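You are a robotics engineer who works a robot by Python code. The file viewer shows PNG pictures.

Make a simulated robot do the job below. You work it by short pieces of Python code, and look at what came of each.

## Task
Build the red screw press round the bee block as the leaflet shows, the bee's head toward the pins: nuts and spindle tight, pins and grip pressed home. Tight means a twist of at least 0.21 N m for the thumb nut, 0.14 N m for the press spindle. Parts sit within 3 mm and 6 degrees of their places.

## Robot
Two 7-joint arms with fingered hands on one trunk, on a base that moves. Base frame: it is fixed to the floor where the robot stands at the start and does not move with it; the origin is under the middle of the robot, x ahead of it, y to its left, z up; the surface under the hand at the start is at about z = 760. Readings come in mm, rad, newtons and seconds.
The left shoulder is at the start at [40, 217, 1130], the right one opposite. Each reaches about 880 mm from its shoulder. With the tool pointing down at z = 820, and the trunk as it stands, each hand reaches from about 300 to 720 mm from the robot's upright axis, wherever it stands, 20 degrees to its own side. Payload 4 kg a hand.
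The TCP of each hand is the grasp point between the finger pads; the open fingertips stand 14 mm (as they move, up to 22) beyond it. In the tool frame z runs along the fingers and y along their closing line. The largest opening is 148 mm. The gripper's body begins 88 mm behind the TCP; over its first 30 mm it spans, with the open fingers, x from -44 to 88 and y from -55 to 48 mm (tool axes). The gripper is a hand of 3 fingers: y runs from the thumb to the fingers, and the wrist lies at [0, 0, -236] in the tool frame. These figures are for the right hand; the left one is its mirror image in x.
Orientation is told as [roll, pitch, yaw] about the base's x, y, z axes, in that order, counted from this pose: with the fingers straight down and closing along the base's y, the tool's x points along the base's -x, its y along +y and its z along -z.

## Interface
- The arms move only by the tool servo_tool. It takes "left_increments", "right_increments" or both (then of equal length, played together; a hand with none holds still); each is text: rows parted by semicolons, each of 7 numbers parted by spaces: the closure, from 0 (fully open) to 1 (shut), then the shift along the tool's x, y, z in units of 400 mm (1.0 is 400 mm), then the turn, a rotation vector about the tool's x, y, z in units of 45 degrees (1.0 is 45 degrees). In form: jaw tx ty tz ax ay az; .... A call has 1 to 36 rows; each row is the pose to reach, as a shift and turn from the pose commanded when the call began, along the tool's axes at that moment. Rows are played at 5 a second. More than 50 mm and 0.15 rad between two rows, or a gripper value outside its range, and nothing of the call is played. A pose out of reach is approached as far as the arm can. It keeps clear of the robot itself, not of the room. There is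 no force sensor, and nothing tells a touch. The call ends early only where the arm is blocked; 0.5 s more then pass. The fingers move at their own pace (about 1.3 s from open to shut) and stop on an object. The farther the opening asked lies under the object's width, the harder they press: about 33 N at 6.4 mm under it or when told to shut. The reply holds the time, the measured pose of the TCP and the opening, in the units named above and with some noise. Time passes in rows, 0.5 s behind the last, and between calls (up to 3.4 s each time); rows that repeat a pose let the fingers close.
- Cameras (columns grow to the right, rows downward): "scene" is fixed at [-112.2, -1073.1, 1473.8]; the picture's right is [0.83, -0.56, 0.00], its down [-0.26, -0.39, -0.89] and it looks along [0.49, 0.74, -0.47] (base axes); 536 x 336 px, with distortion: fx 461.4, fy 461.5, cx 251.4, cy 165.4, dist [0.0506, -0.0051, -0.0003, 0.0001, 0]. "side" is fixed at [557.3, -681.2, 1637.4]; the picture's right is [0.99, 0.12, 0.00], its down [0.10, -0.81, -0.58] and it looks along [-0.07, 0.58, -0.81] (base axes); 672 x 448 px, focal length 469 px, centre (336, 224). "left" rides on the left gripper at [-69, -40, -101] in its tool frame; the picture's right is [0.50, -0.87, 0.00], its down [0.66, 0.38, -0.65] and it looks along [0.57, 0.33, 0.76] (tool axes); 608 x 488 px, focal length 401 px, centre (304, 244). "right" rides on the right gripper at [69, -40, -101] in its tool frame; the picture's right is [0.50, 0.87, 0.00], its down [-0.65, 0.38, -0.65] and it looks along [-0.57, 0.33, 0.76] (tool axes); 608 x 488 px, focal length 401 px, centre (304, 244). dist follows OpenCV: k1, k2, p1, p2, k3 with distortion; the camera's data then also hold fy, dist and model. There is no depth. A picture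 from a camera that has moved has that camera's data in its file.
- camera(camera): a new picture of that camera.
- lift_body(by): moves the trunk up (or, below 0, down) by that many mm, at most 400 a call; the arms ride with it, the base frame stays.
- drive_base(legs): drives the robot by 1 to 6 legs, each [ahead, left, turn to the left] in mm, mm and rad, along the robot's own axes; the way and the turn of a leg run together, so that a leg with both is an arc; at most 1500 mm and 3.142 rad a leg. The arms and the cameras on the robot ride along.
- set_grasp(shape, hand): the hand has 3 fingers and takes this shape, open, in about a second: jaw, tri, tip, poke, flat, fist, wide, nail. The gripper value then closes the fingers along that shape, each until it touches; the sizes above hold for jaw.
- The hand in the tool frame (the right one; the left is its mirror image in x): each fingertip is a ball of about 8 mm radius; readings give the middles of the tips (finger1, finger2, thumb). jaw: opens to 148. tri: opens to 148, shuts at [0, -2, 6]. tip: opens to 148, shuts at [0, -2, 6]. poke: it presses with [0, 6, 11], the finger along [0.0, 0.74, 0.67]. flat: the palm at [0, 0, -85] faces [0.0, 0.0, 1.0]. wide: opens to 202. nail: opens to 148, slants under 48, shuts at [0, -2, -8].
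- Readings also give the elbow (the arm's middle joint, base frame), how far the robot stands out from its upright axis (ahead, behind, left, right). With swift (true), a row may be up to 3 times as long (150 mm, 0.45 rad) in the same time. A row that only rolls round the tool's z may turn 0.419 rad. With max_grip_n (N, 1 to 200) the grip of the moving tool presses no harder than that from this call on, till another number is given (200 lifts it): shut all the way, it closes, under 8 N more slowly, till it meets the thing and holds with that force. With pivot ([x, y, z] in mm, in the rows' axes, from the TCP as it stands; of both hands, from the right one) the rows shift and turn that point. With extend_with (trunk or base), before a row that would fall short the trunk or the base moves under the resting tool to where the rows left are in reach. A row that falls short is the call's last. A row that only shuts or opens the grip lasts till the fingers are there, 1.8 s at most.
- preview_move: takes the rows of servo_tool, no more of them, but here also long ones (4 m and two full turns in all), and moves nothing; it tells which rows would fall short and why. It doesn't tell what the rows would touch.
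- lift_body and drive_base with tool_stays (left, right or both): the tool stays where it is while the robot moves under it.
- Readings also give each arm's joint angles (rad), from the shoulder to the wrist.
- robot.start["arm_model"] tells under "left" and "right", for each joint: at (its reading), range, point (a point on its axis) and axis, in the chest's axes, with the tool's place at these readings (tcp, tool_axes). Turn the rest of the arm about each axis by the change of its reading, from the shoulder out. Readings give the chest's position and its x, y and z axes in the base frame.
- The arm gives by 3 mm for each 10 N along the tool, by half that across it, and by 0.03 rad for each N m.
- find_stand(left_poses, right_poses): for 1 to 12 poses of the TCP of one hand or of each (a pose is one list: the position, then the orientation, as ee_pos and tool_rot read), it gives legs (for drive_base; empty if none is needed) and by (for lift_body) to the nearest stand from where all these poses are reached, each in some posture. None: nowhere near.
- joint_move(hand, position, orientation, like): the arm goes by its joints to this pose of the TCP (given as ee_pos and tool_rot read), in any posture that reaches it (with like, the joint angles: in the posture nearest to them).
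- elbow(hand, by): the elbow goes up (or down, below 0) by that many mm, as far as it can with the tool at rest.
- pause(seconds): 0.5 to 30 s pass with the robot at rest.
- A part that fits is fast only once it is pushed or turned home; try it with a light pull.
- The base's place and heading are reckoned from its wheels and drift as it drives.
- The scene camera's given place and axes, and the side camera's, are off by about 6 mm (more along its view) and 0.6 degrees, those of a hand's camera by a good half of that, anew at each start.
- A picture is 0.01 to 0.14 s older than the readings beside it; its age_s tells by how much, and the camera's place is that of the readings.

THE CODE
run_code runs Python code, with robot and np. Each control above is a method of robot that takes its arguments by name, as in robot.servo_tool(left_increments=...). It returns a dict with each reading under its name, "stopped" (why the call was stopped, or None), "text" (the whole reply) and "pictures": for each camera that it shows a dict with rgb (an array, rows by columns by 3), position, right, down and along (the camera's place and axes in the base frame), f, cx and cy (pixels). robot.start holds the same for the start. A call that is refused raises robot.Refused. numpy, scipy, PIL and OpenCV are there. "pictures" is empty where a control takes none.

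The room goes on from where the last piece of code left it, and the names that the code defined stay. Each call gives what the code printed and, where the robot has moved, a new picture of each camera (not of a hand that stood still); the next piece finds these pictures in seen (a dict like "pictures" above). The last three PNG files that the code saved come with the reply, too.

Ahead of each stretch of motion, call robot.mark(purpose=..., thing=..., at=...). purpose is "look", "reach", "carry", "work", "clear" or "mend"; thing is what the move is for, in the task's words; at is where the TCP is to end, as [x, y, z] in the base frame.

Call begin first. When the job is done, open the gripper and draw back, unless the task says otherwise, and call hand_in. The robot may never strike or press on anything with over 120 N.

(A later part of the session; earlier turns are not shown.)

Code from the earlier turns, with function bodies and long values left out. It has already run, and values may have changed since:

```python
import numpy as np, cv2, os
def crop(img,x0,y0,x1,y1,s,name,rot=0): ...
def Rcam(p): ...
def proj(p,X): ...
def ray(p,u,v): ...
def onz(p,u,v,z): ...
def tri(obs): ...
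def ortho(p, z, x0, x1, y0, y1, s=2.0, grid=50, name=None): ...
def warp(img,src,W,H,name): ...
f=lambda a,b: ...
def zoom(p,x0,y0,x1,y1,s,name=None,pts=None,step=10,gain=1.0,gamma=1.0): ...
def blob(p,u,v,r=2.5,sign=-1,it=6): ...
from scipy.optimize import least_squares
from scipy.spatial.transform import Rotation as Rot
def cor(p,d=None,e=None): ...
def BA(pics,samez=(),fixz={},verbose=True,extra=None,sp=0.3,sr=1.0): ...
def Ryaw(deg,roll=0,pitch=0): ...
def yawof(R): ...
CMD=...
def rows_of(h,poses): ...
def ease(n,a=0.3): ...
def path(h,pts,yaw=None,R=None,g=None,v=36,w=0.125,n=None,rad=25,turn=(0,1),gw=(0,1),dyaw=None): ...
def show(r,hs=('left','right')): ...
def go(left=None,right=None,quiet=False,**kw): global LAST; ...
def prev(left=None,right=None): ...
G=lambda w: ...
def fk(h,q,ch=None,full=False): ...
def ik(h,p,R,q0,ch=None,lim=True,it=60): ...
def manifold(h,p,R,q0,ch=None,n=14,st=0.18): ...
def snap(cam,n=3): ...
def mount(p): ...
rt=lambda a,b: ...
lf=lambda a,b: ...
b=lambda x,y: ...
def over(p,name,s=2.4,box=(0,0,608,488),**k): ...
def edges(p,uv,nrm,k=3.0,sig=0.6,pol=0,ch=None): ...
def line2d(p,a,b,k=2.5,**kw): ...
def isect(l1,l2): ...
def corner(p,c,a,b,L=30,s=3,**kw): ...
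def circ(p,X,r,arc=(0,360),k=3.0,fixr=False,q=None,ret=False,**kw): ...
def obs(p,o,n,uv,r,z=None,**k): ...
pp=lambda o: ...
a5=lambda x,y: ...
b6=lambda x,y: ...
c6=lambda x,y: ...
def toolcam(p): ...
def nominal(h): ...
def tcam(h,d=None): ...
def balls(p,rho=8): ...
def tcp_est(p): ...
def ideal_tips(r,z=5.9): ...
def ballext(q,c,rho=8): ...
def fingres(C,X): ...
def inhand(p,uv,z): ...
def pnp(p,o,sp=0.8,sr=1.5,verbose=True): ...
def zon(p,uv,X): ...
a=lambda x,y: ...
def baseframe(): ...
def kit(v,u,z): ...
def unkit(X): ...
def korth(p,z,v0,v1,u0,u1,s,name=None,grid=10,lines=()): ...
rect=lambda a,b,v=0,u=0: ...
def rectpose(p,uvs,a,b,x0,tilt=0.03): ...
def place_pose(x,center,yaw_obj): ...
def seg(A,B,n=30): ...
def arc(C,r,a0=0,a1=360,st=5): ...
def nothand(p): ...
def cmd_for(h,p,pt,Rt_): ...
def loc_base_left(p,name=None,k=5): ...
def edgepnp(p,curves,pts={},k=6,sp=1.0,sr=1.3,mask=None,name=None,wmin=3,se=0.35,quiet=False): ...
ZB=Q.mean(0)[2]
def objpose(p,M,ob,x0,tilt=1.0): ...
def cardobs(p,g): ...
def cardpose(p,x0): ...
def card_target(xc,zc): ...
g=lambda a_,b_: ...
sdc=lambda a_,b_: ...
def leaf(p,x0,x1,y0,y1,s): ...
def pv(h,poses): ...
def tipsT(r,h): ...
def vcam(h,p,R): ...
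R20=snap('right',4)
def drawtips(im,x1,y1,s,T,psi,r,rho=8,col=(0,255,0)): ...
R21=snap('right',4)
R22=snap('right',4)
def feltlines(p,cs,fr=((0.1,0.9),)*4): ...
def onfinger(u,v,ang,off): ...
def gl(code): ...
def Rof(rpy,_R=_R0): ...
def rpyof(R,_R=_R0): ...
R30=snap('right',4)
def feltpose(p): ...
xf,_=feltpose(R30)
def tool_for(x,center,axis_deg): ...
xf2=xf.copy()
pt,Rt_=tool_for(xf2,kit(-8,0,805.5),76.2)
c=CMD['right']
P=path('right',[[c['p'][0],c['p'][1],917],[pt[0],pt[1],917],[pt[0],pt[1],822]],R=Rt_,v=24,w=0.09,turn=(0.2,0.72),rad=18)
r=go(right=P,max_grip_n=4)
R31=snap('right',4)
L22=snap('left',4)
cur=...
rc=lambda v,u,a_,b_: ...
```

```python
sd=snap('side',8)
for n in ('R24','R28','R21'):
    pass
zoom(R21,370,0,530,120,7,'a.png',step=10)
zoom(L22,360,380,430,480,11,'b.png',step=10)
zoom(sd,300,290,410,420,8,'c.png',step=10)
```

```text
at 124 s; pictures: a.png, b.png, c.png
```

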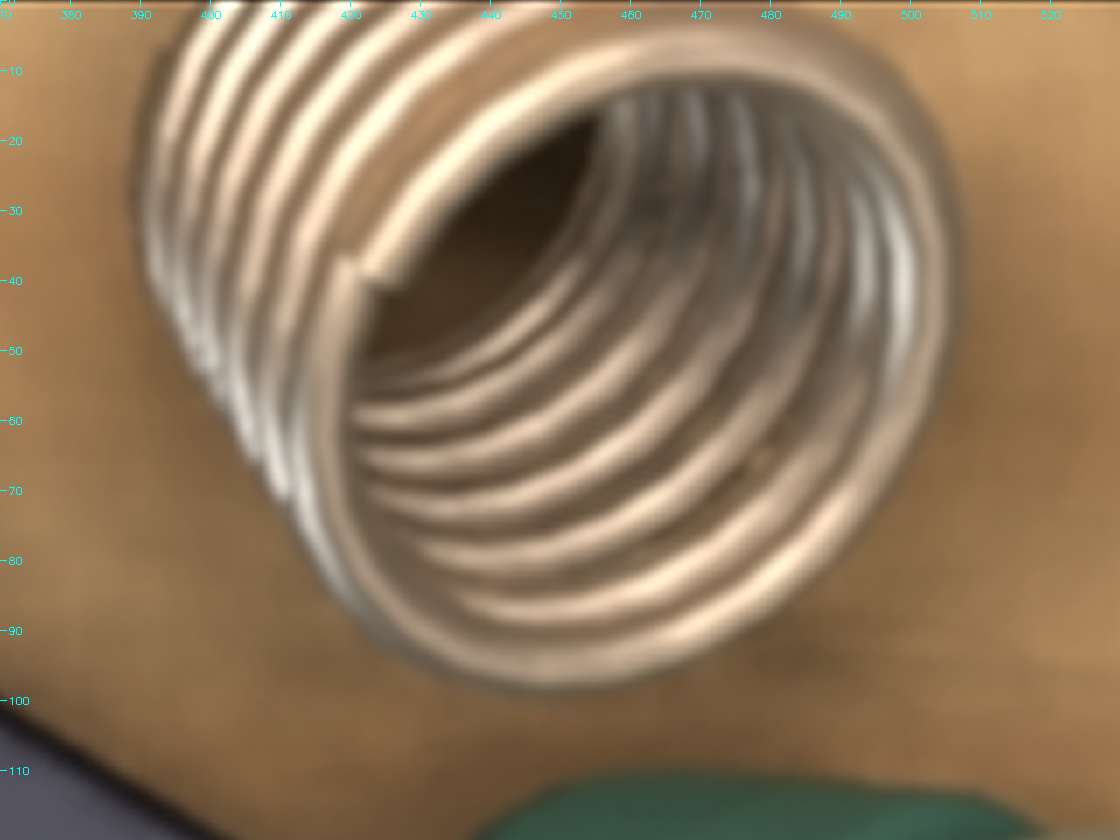

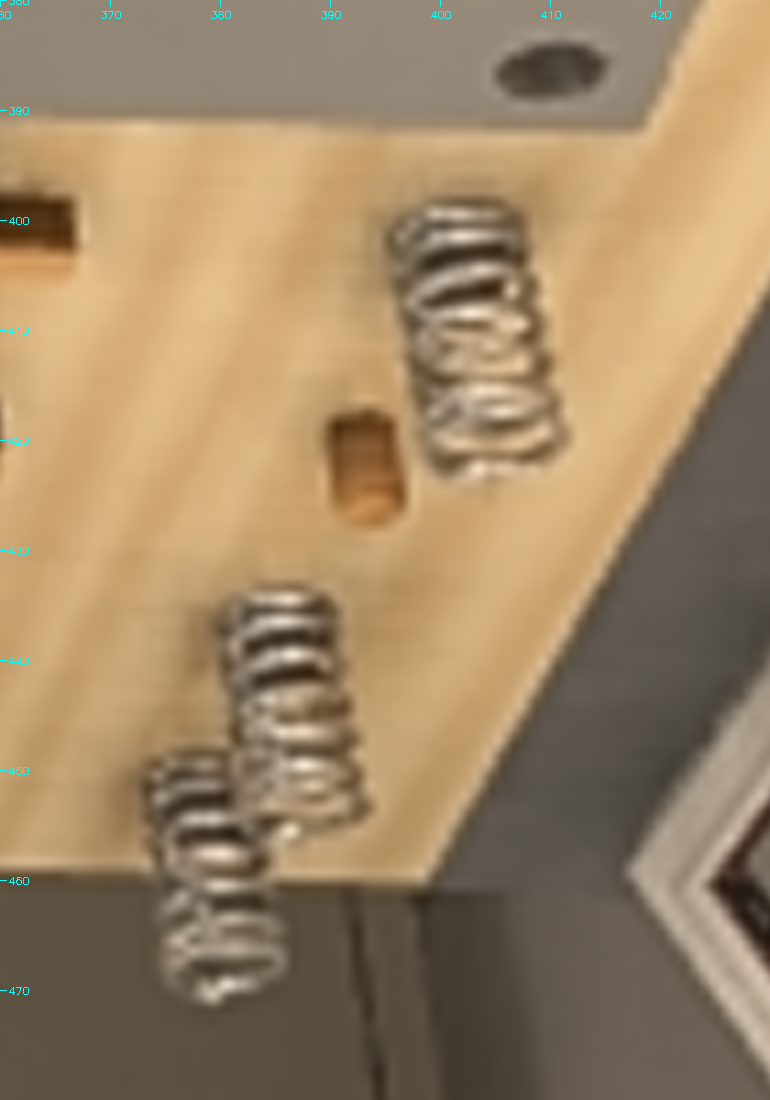

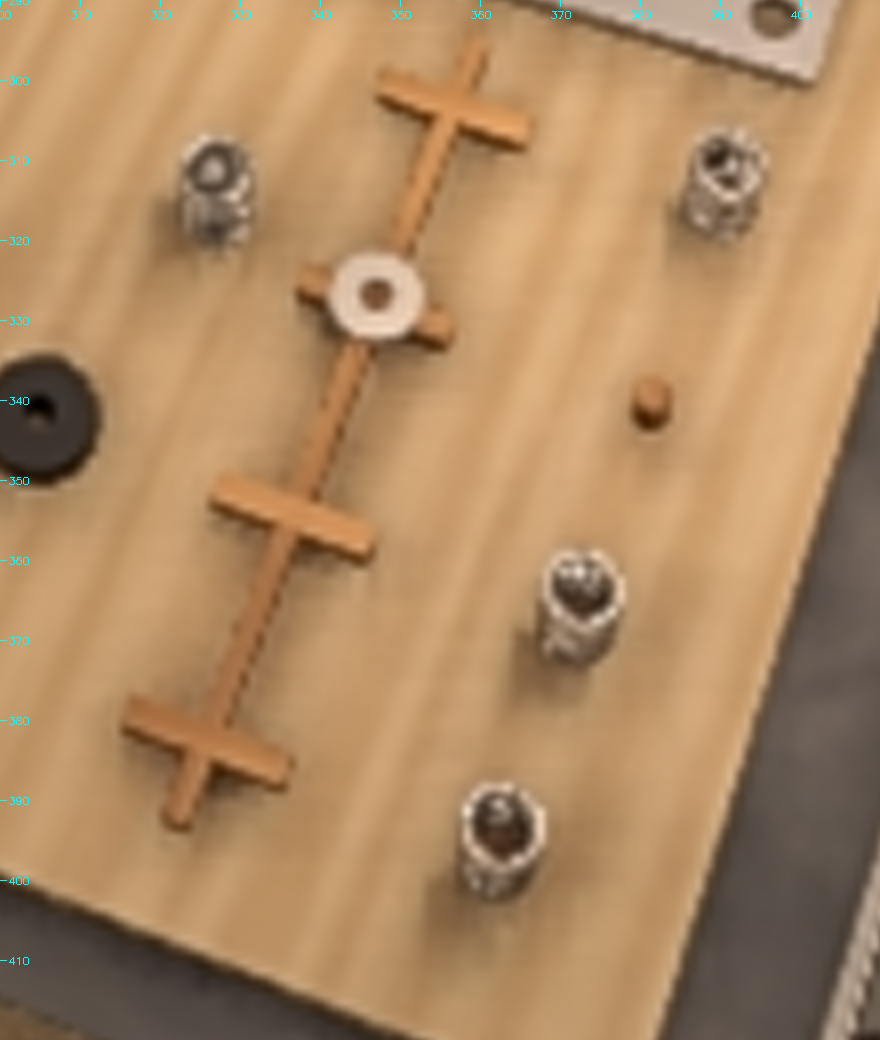

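```python
for zt in (797,799,801):
    for n in ('R20','R22','R25','R21','R24'):
        p_=globals()[n]; p_['dbg']=[]
        C_,rr,uv,e=circ(p_,[491.3,-305.3,zt],9.6,arc=(100,270),k=5)
        print(zt,n,C_,rr,e, C_-tcp_est(p_)[0]+p_['cmd']['p'])
qs=cor(sd); ql=cor(L22)
for n,a_,b_ in (('s2',(390.8,310.6),(405.2,419.5)),('s3',(372.8,363.6),(387.7,452.5)),('s4',(362.8,393.2),(380.4,467.3))):
    print(n,onz(qs,*a_,799),onz(ql,*b_,799))
print(onz(qs,326.6,311,799))
p_=R21; p_['dbg']=[]; C_,rr,uv,e=circ(p_,[491.3,-305.3,799],9.6,arc=(100,270),k=5); th=np.linspace(0,6.28,60)
zoom(R21,370,0,530,120,7,'a.png',list(proj(cor(p_),C_+rr*np.c_[np.cos(th),np.sin(th),0*th]))+list(proj(cor(p_),C_+[0,0,-30]+rr*np.c_[np.cos(th),np.sin(th),0*th])),step=10)
```

```text
797 R20 [ 492.08 -302.97  797.  ] 8.53 0.11 [ 491.68 -303.14  797.58]
797 R22 [ 492.57 -305.38  797.  ] 8.58 0.09 [ 490.96 -303.46  796.76]
797 R25 [ 487.8  -307.02  797.  ] 6.53 0.57 [ 485.58 -305.09  796.28]
797 R21 [ 490.19 -305.79  797.  ] 8.65 0.57 [ 489.48 -304.02  795.57]
797 R24 [ 491.05 -304.39  797.  ] 8.36 0.09 [ 491.17 -302.83  793.24]
799 R20 [ 489.44 -305.24  799.  ] 8.58 0.45 [ 489.05 -305.4   799.58]
799 R22 [ 491.33 -304.14  799.  ] 8.76 0.52 [ 489.72 -302.22  798.76]
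799 R25 [ 485.05 -307.85  799.  ] 3.46 0.36 [ 482.83 -305.92  798.28]
799 R21 [ 490.88 -305.87  799.  ] 9.52 0.52 [ 490.17 -304.1   797.57]
799 R24 [ 491.68 -304.46  799.  ] 9.86 0.44 [ 491.79 -302.9   795.24]
801 R20 [ 490.2  -306.33  801.  ] 8.99 0.34 [ 489.81 -306.49  801.58]
801 R22 [ 490.23 -305.58  801.  ] 8.53 0.52 [ 488.61 -303.65  800.76]
801 R25 [ 490.51 -306.55  801.  ] 7.8 0.63 [ 488.29 -304.62  800.28]
801 R21 [ 491.44 -305.65  801.  ] 9.0 0.29 [ 490.73 -303.88  799.57]
801 R24 [ 490.06 -306.1   801.  ] 8.85 0.47 [ 490.18 -304.54  797.24]
s2 [ 614.08 -289.11  799.  ] [ 614.84 -280.02  799.  ]
s3 [ 587.62 -396.88  799.  ] [ 588.26 -385.14  799.  ]
s4 [ 574.4 -451.1  799. ] [ 574.79 -442.    799.  ]
[ 490.89 -305.16  799.  ]
at 124 s; pictures: a.png
```

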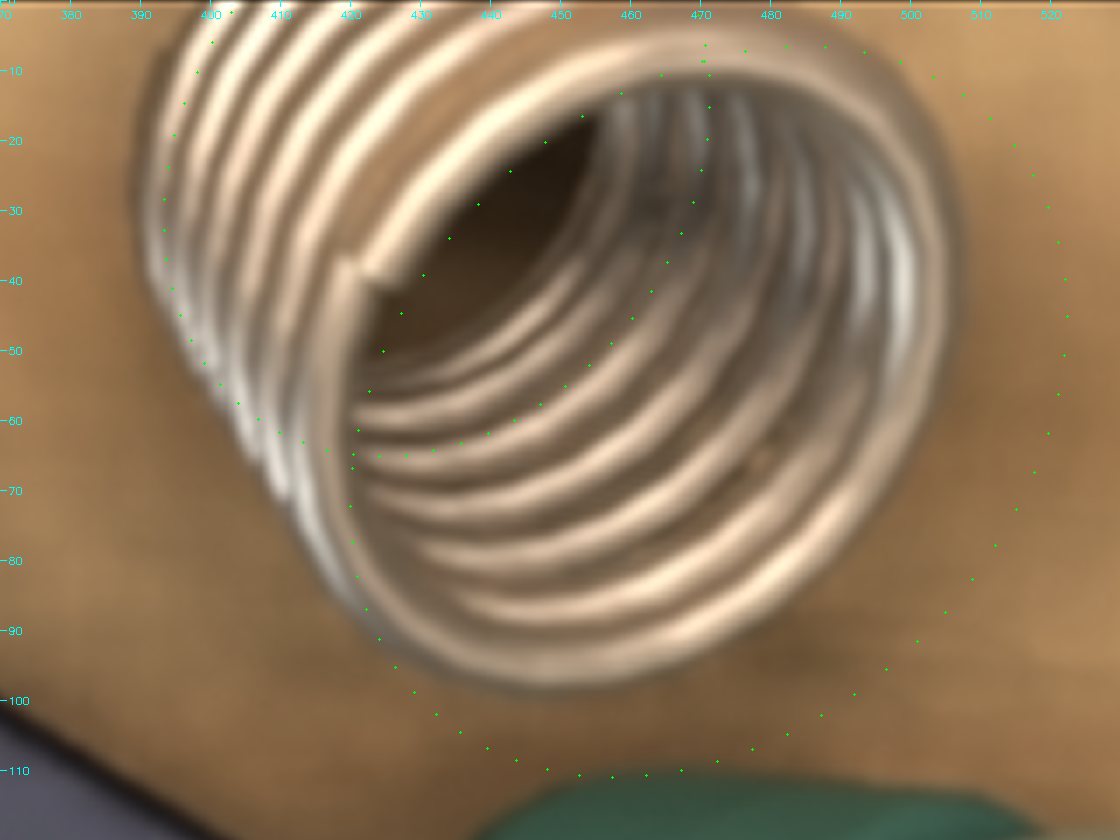

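```python
def circfit(p,uvs,z,r=None):
    q=cor(p); X=np.array([onz(q,*u,z)[:2] for u in uvs]); c0=X.mean(0)
    s_=least_squares(lambda x:np.linalg.norm(X-x[:2],axis=1)-(x[2] if r is None else r),[*c0,10.]); return s_.x,np.abs(s_.fun).max()
pts21=[(508,40),(504.5,62),(495,79),(478,92),(450,99),(430,94),(418,79),(415,60),(440,12),(470,4),(495,13)]
for z_ in (793,795,797,799): print(z_,circfit(R21,pts21,z_))
print('bottom',circfit(R21,[(388.5,25),(391,40),(392,8)],770,r=9.0),circfit(R21,[(422,52),(440,44),(452,30),(455,17)],770))
zoom(R22,360,0,490,80,8,'a.png',step=10); zoom(R20,350,0,470,70,8,'b.png',step=10)
for n,a_,b_ in (('s2',(390.8,310.6),(405.2,419.5)),('s3',(372.8,363.6),(387.7,452.5)),('s4',(362.8,393.2),(380.4,467.3))):
    print(n,tri([(qs,a_),(ql,b_)]) if False else None,[ (z_,np.round(onz(qs,*a_,z_)-onz(ql,*b_,z_),1)[:2].tolist(),np.round(onz(qs,*a_,z_),1)[:2].tolist()) for z_ in (794,796)])
```

```text
793 (array([ 490.6 , -305.89,    9.32]), np.float64(0.5496649782046212))
795 (array([ 491.34, -305.31,    9.1 ]), np.float64(0.5370681871954588))
797 (array([ 492.08, -304.73,    8.89]), np.float64(0.5244713961876108))
799 (array([ 492.81, -304.16,    8.68]), np.float64(0.5118746051791909))
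bottom (array([ 492.7 , -304.16,   10.  ]), np.float64(0.0036297235629838553)) (array([ 492.52, -304.22,    7.1 ]), np.float64(0.12813405008466994))
s2 None [(794, [-1.3, 4.1], [614.4, -286.7]), (796, [-1.1, -1.1], [614.3, -287.7])]
s3 None [(794, [-0.8, 2.9], [587.8, -395.2]), (796, [-0.7, -2.9], [587.7, -395.8])]
s4 None [(794, [-0.4, 6.4], [574.5, -449.7]), (796, [-0.4, 0.2], [574.5, -450.3])]
at 124 s; pictures: a.png, b.png
```

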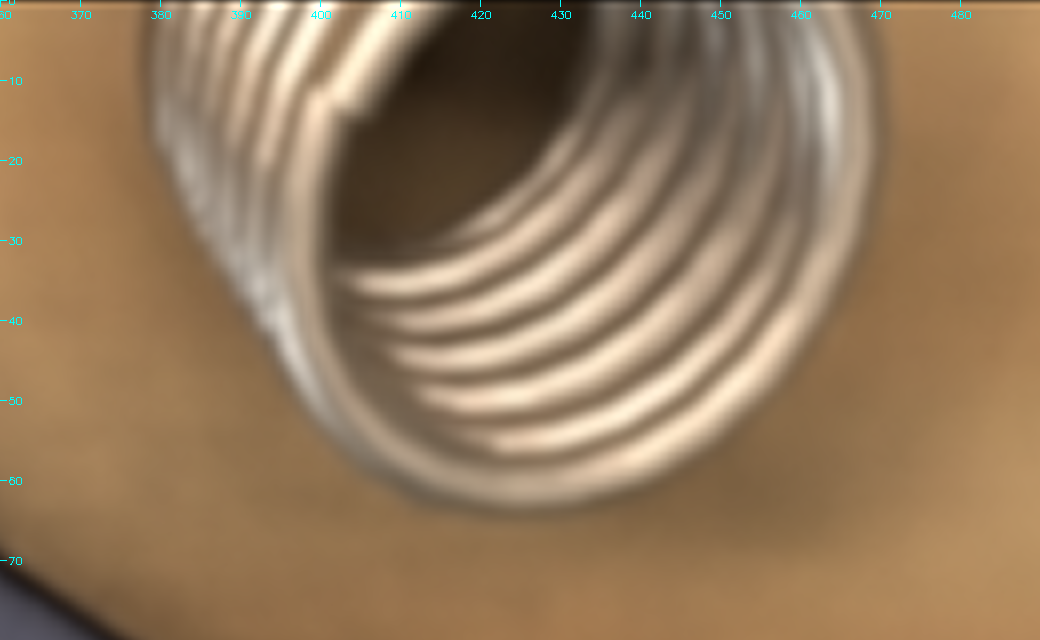

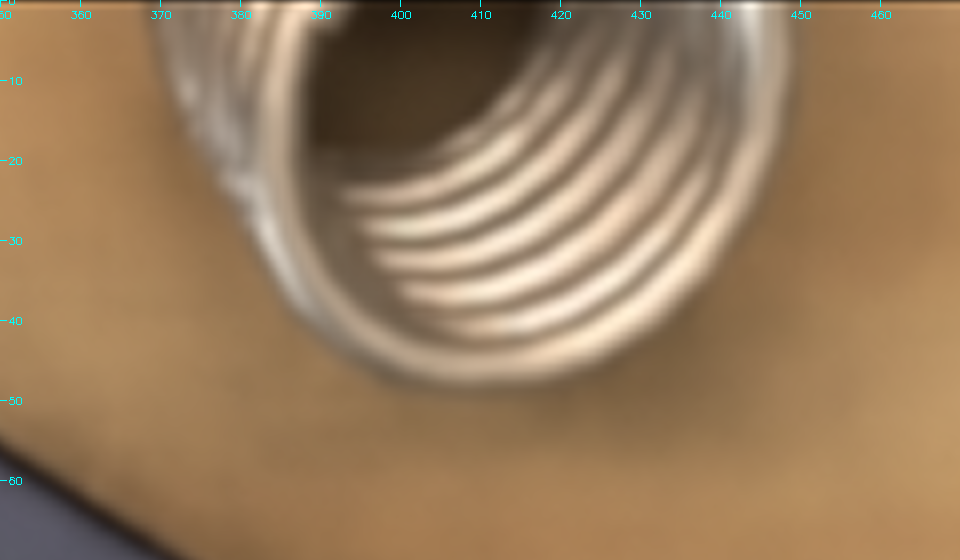

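```python
SP={1:np.array([491.7,-304.2]),2:np.array([614.3,-287.7]),3:np.array([587.7,-395.8]),4:np.array([574.5,-450.3])}
offR=np.array([1.0,-1.3])
c=CMD['right']; tg=SP[1]-offR
P=path('right',[[c['p'][0],c['p'][1],915],[tg[0]-10,tg[1]+35,915],[tg[0],tg[1],850]],R=Ryaw(47),g=0.0,v=42,gw=(0.3,0.9),rad=22)
print(len(P))
robot.mark(purpose='reach',thing='spring',at=[round(tg[0]),round(tg[1]),796])
r=go(right=P,max_grip_n=5)
r=robot.set_grasp(shape='tri',hand='right'); LAST=r; CMD['right']['g']=0.0
R32=snap('right',4); L23=snap('left',4); over(R32,'a.png',2)
L23['e']=L22['e']; korth(L23,805.6,-60,60,-70,70,8,'b.png',lines=[rc(-8,0,30,44)])
```

```text
12
right pos [ 491.1 -304.2  850.2] err [ 0.4 -1.3  0.2] yaw 47.2 rot err mrad [ 2.88 -1.31  2.7 ] width 146.2 tips [[71.2, 40.7, 5.2], [-71.8, 40.8, 5.9], [0.4, -82.3, 7.1]] q [1.613, 0.925, -1.773, 1.778, -2.089, 1.674, 1.094]
at 128 s; pictures: scene, right, side, a.png, b.png
```

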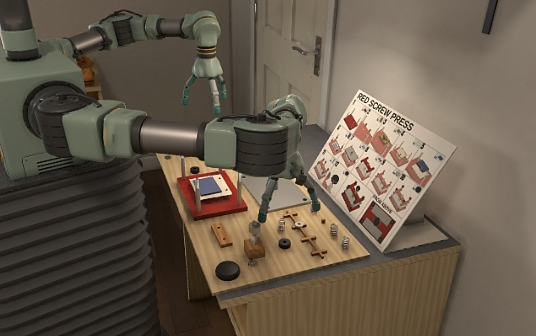

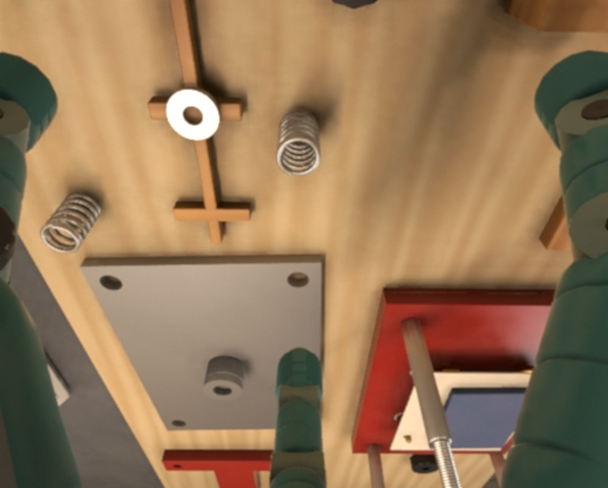

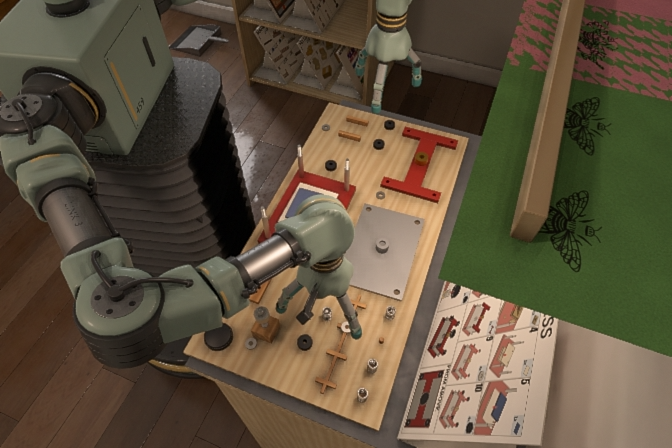

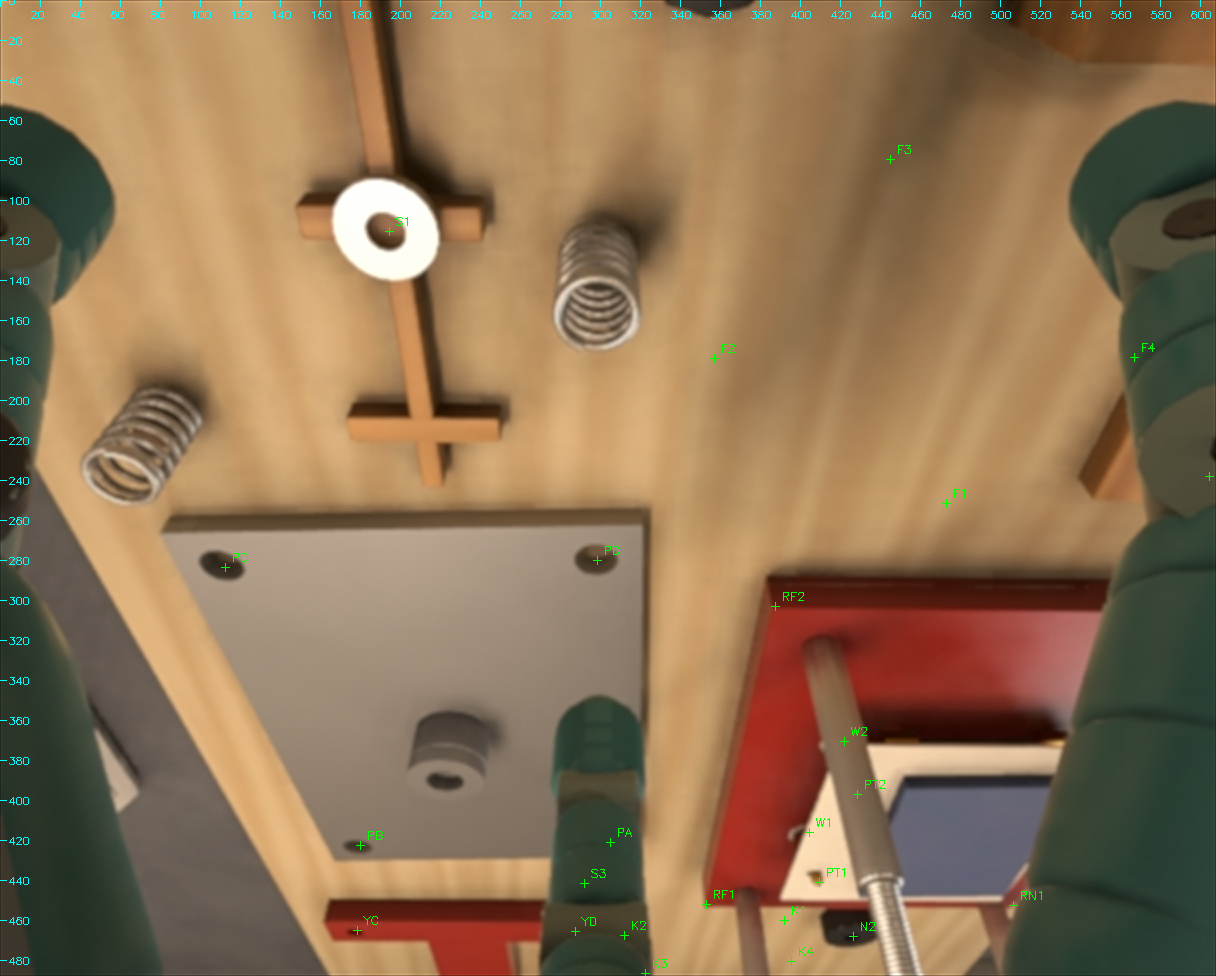

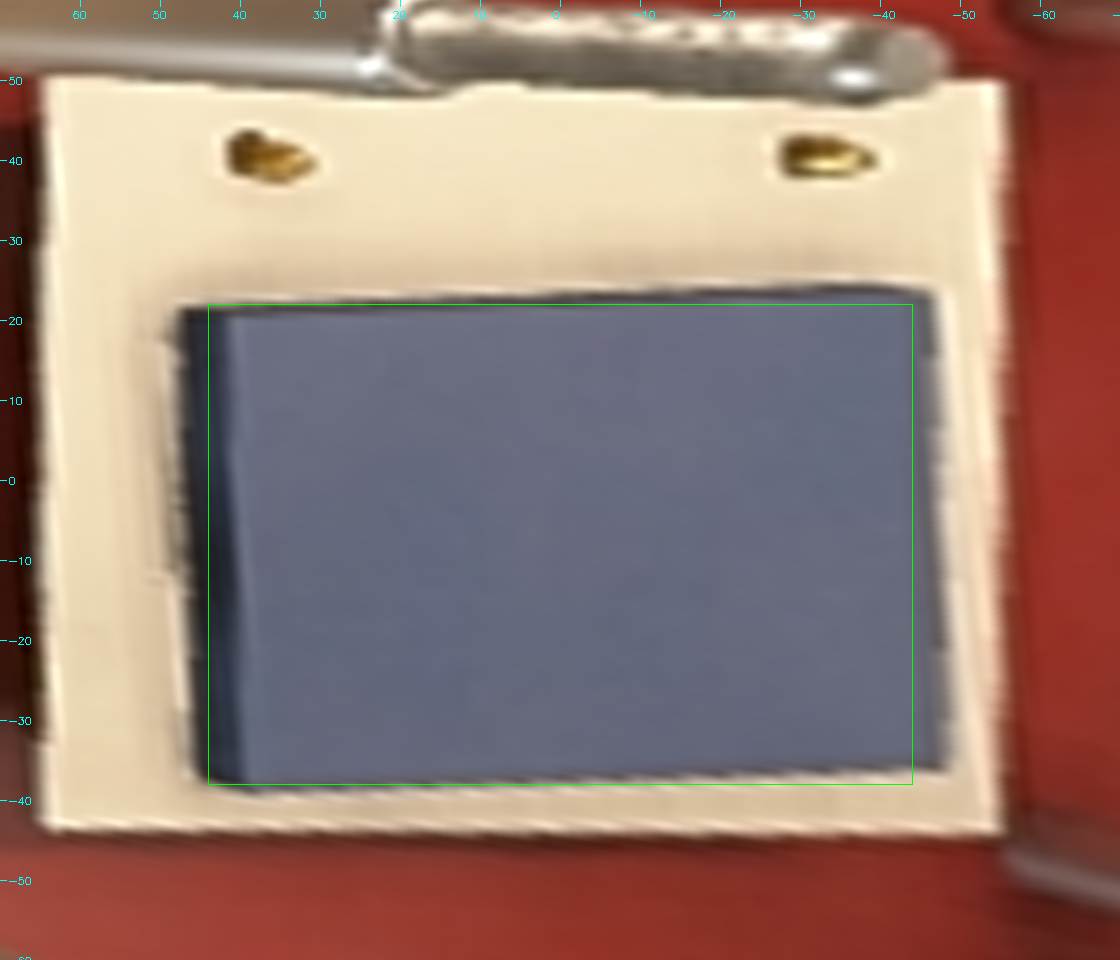

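```python
def regL(p):
    p.pop('e',None)
    cur=[seg(kit(75,-100,ZB),kit(75,105,ZB)),seg(kit(-75,-100,ZB),kit(-75,105,ZB),60),seg(kit(70,110,ZB),kit(-70,110,ZB)),seg(kit(45,-110,ZB),kit(-45,-110,ZB))]
    edgepnp(p,cur,{'TNL':(104,359.3),'N2':blob(p,195,203,5),'PA':blob(p,337,287,7),'YD':blob(p,370,217.5,7)},k=3,mask=nothand(p))
regL(L23)
def rectfit(p,z,v0,u0,a_,b_,sides=(0,1,2,3),k=2.5):
    q=cor(p); cs=[(v0+a_,u0+b_),(v0+a_,u0-b_),(v0-a_,u0-b_),(v0-a_,u0+b_)]; out=[]
    for i in sides:
        A_=np.array(cs[i]);B_=np.array(cs[(i+1)%4]); l=line2d(p,proj(q,kit(*(A_+(B_-A_)*.1),z)),proj(q,kit(*(A_+(B_-A_)*.9),z)),k=k)
        out.append(np.round([unkit(onz(q,*u,z)) for u in l],1).tolist())
    return out
for z_ in (800,801): print('card',z_,rectfit(L23,z_,0,0,47.5,60))
print('felt',rectfit(L23,805.6,-8.5,-0.5,30,44,k=1.6))
korth(L23,805.6,-60,60,-70,70,8,'b.png',lines=[rc(-8,0,30,44)])
o={}
for n,uv,r_ in (('PC',(111,282),6.55),('PD',(298,279),6.55),('S1',(193,115),4.25)): obs(R32,o,n,uv,r_)
pnp(R32,o); print(tcp_est(R32)[0],CMD['right']['p'])
zoom(R32,260,95,340,185,10,'a.png',step=10)
```

```text
e [-1.3  -0.58  0.43 -0.59  0.02 -1.51] [(0, 15, 0.12), (1, 43, -0.14), (2, 30, -0.13), (3, 30, -0.13)] {'TNL': [-0.1, -0.3], 'N2': [-0.4, 0.3], 'PA': [0.1, 0.2], 'YD': [0.2, 0.2]}
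card 800 [[[47.2, 48.0], [45.0, -48.2]], [[37.9, -61.4], [-38.1, -60.5]], [[-48.0, -48.2], [-47.2, 48.1]], [[-37.8, 60.9], [38.0, 60.8]]]
card 801 [[[47.2, 48.0], [45.2, -48.2]], [[38.0, -59.7], [-37.8, -58.8]], [[-47.5, -48.0], [-46.8, 48.3]], [[-37.6, 62.1], [38.1, 62.0]]]
felt [[[21.0, 34.6], [23.2, -35.3]], [[15.6, -43.6], [-32.6, -45.3]], [[-37.8, -35.4], [-39.9, 34.1]], [[-32.6, 42.9], [15.6, 44.4]]]
PC [ 626.82 -235.84  776.78] 6.34 0.06
PD [ 514.84 -212.9   776.82] 6.43 0.05
S1 [ 534.5  -324.74  780.31] 4.17 0.06
e [ 0.71 -0.02  0.16  0.56 -0.18  0.24] {'PC': [0.2, 0.4], 'PD': [-0.4, -0.0], 'S1': [0.2, -0.2]}
[ 491.79 -305.34  849.51] [ 490.7 -302.9  850. ]
at 128 s; pictures: b.png, a.png
```

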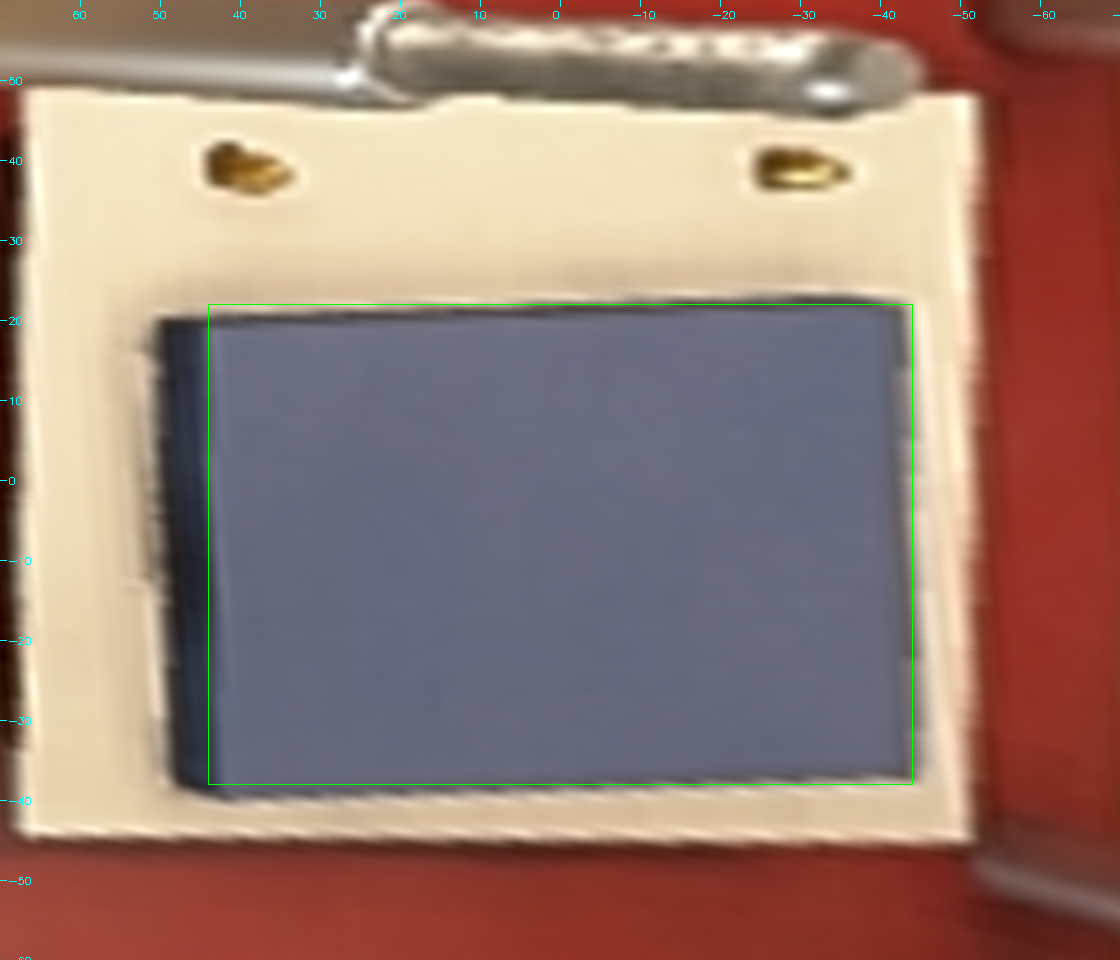

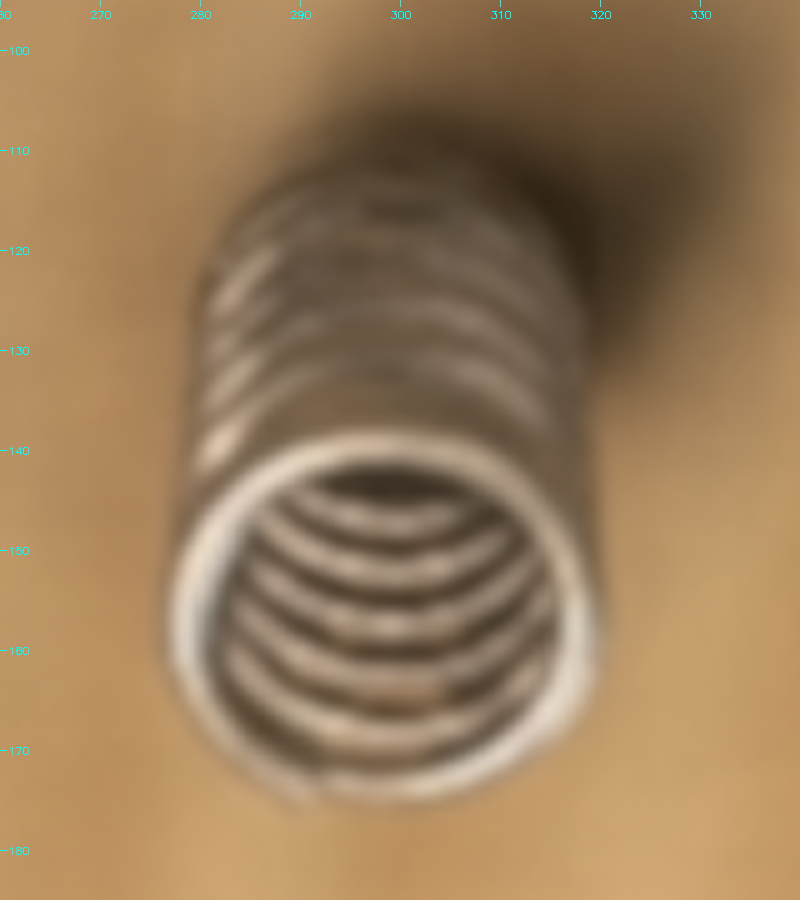

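```python
ring=[(298.5,139.5),(317.7,158),(299,173.5),(278.8,157),(312,145),(284.5,145.5),(312,169),(285,169)]
x1,_=circfit(R32,ring,796); print(x1)
print(circfit(R32,[(43,233),(60,248.5),(81,238),(66,223.5)],796))
t0,_=tcp_est(R32); tg=x1[:2]-(t0-CMD['right']['p'])[:2]; print(tg)
P=path('right',[[tg[0],tg[1],825],[tg[0],tg[1],796.5]],g=G(34),v=12,gw=(0,0.62))
print(len(P),[ (round(a[0][2]),round((1-a[2])*148)) for a in P])
```

```text
[ 492.16 -303.37    7.98]
(array([ 614.29, -287.38,    8.97]), np.float64(0.2044496270183167))
[ 491.06 -300.94]
6 [(845, 132), (835, 95), (823, 56), (812, 34), (801, 34), (796, 34)]
at 128 s; pictures: none, as the robot has not moved
```

```python
P=path('right',[[tg[0],tg[1],825],[tg[0],tg[1],797]],g=G(32),n=8,gw=(0,0.8))
P+=[P[-1],(P[-1][0],P[-1][1],1.0)]
r=go(right=P,max_grip_n=6); print(tipsT(r,'right'))
R33=snap('right',4); zoom(R33,180,120,420,320,5,'a.png',balls(R33),step=10); print(tcp_est(R33)[0])
```

```text
right pos [ 491.1 -301.3  798.7] err [ 0.04 -0.36  1.7 ] yaw 47.2 rot err mrad [ 2.88 -1.31  2.7 ] width 15.6 tips [[10.3, 4.8, 6.2], [-10.2, 6.6, 5.9], [0.6, -18.2, 6.2]] q [1.506, 0.899, -1.796, 1.74, -2.117, 1.552, 1.15]
(array([11.4, 12.1, 18.2]), array([ 25., 147., -88.]), array([6.2, 5.9, 6.2]))
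[ 492.91 -303.08  797.43]
at 131 s; pictures: scene, right, side, a.png
```

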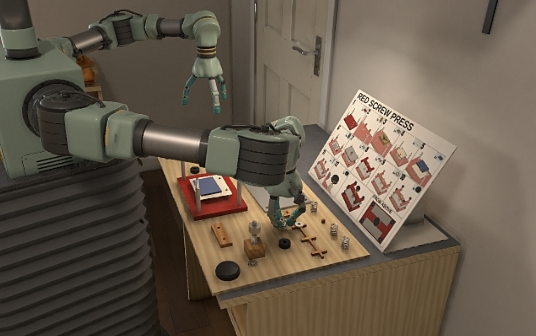

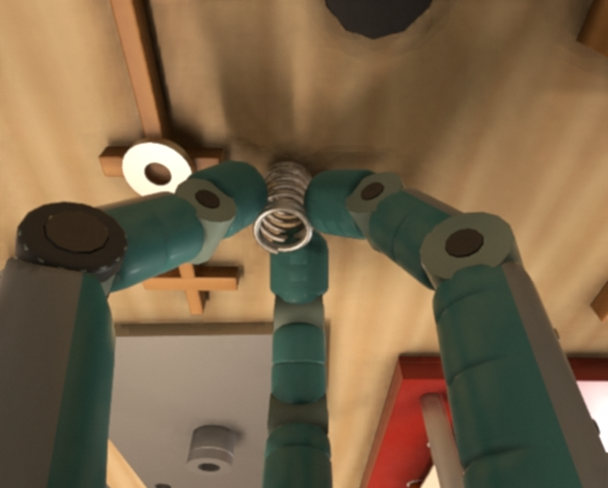

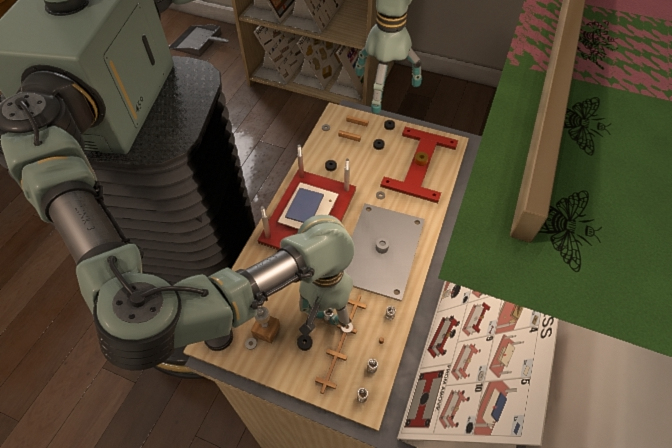

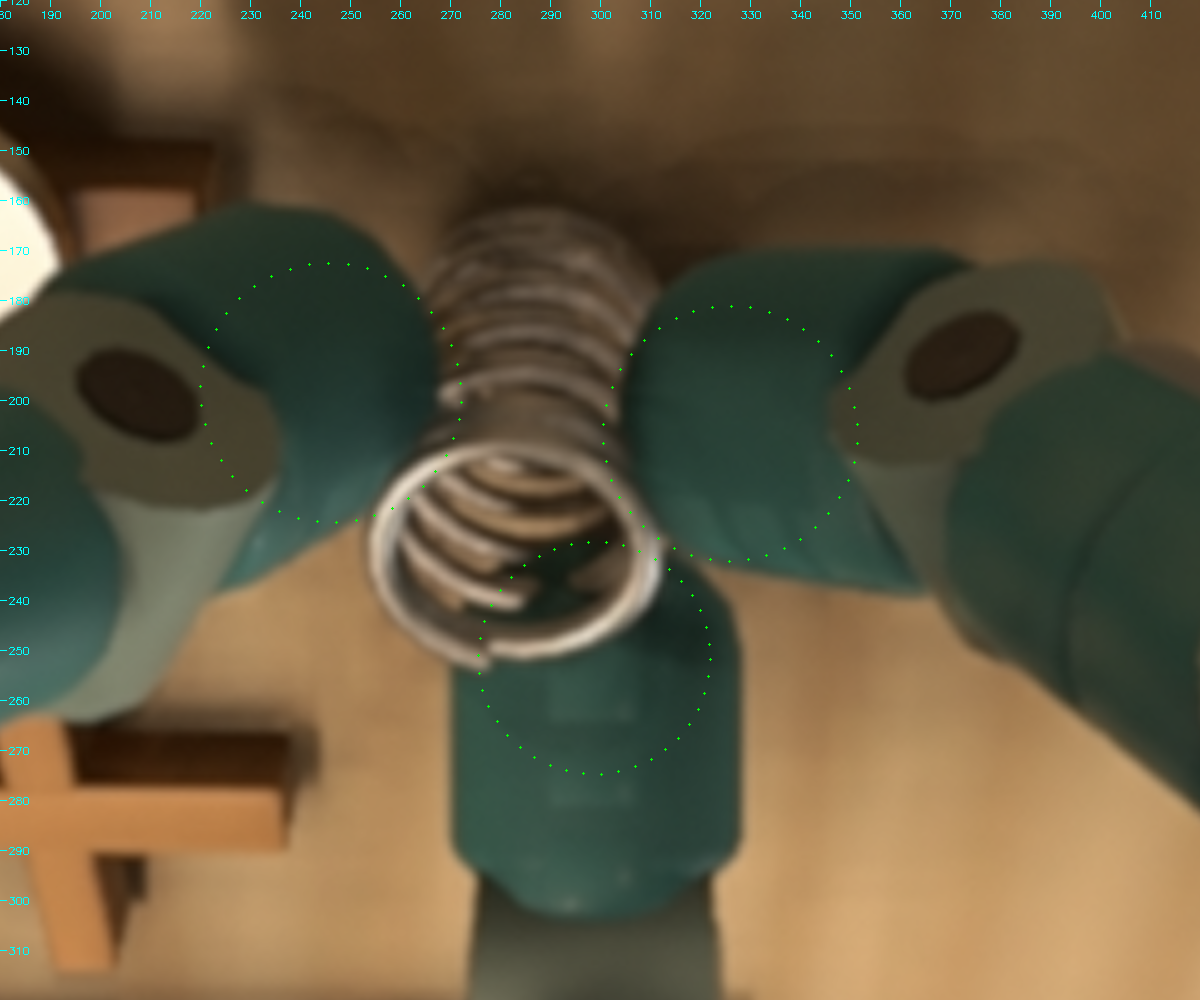

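```python
def ringres(tc,C_,ax,rad,uvs):
    out=[]
    for u in uvs:
        d_=ray(tc,*u); s_=((C_-tc['position'])@ax)/(d_@ax); X=tc['position']+s_*d_; out.append(np.linalg.norm(X-C_)-rad)
    return out
def springpose(p,top,bot,sil=(),L=27,z0=None):
    tc=tcam(p['cam'])
    def f(x):
        ax=np.array([x[3],x[4],1.]); ax/=np.linalg.norm(ax); C_=x[:3]
        res=ringres(tc,C_,ax,8.05,top)+ringres(tc,C_+ax*L,ax,8.9,bot)
        for u in sil:
            d_=ray(tc,*u); n_=np.cross(d_,ax); res.append(abs((C_-tc['position'])@n_)/np.linalg.norm(n_)-8.9)
        return np.r_[np.array(res)/0.2,x[3:]/0.2,[] if z0 is None else (x[2]-z0)/0.7]
    s_=least_squares(f,[0,0,1,0,0.]); ax=np.array([s_.x[3],s_.x[4],1.]); ax/=np.linalg.norm(ax)
    return s_.x[:3],s_.x[:3]+ax*L,np.round(s_.fun,1)
print(springpose(R33,[(255.5,229),(262,215),(280,210),(298,214),(309.5,231),(303,244),(285,250),(262,243)],[(288,161),(274,165),(302,165),(267,173),(309,175)],z0=1.4))
```

```text
(array([-0.29, -4.89, -0.38]), array([ 0.25, -3.98, 26.6 ]), array([ 1.2,  1.4, -0.8,  0.9,  2. ,  1.2, -0.3,  2. ,  1.5, -0. ,  1.6, -1.8, -2.5,  0.1,  0.2, -2.5]))
at 131 s; pictures: none, as the robot has not moved
```

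```python
POST={'FR':kit(57,-92,886.9),'FL':kit(57,92,886.9),'NR':kit(-57,-92,886.9),'NL':kit(-57,92,886.9)}
print(POST)
c=CMD['right']; sb=np.array([0.2,-4.0,26.6])
tg=POST['FR'][:2]-(c['R']@sb)[:2]-np.array([0.8,-1.3])
P=path('right',[[c['p'][0],c['p'][1],915],[tg[0],tg[1],924]],v=34,rad=45)
print(len(P),[np.round(a[0]).tolist() for a in P])
robot.mark(purpose='carry',thing='spring',at=[round(tg[0]),round(tg[1]),812])
r=go(right=P,max_grip_n=3); print(tipsT(r,'right'))
R34=snap('right',4); zoom(R34,180,20,420,300,4,'a.png',balls(R34),step=10); print(tcp_est(R34)[0])
L24=snap('left',4); zoom(L24,200,400,320,488,10,'b.png',step=10)
```

```text
{'FR': array([ 450.89, -166.3 ,  886.9 ]), 'FL': array([494.77,  12.4 , 886.9 ]), 'NR': array([ 340.18, -139.11,  886.9 ]), 'NL': array([384.06,  39.58, 886.9 ])}
10 [[491.0, -301.0, 805.0], [491.0, -301.0, 827.0], [491.0, -301.0, 858.0], [490.0, -298.0, 889.0], [484.0, -280.0, 913.0], [475.0, -250.0, 918.0], [465.0, -220.0, 920.0], [456.0, -191.0, 922.0], [450.0, -170.0, 923.0], [447.0, -162.0, 924.0]]
right pos [ 446.4 -161.   923.7] err [-0.9   1.12 -0.3 ] yaw 47.2 rot err mrad [1.41 0.05 2.7 ] width 15.7 tips [[10.1, 5.9, 6.2], [-11.1, 5.8, 5.9], [-0.3, -20.0, 6.5]] q [1.705, 0.675, -1.66, 1.993, -2.063, 1.843, 1.475]
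(array([11.7, 12.5, 20. ]), array([ 30., 152., -91.]), array([6.2, 5.9, 6.5]))
[ 448.76 -162.84  922.91]
at 134 s; pictures: scene, right, side, a.png, b.png
```

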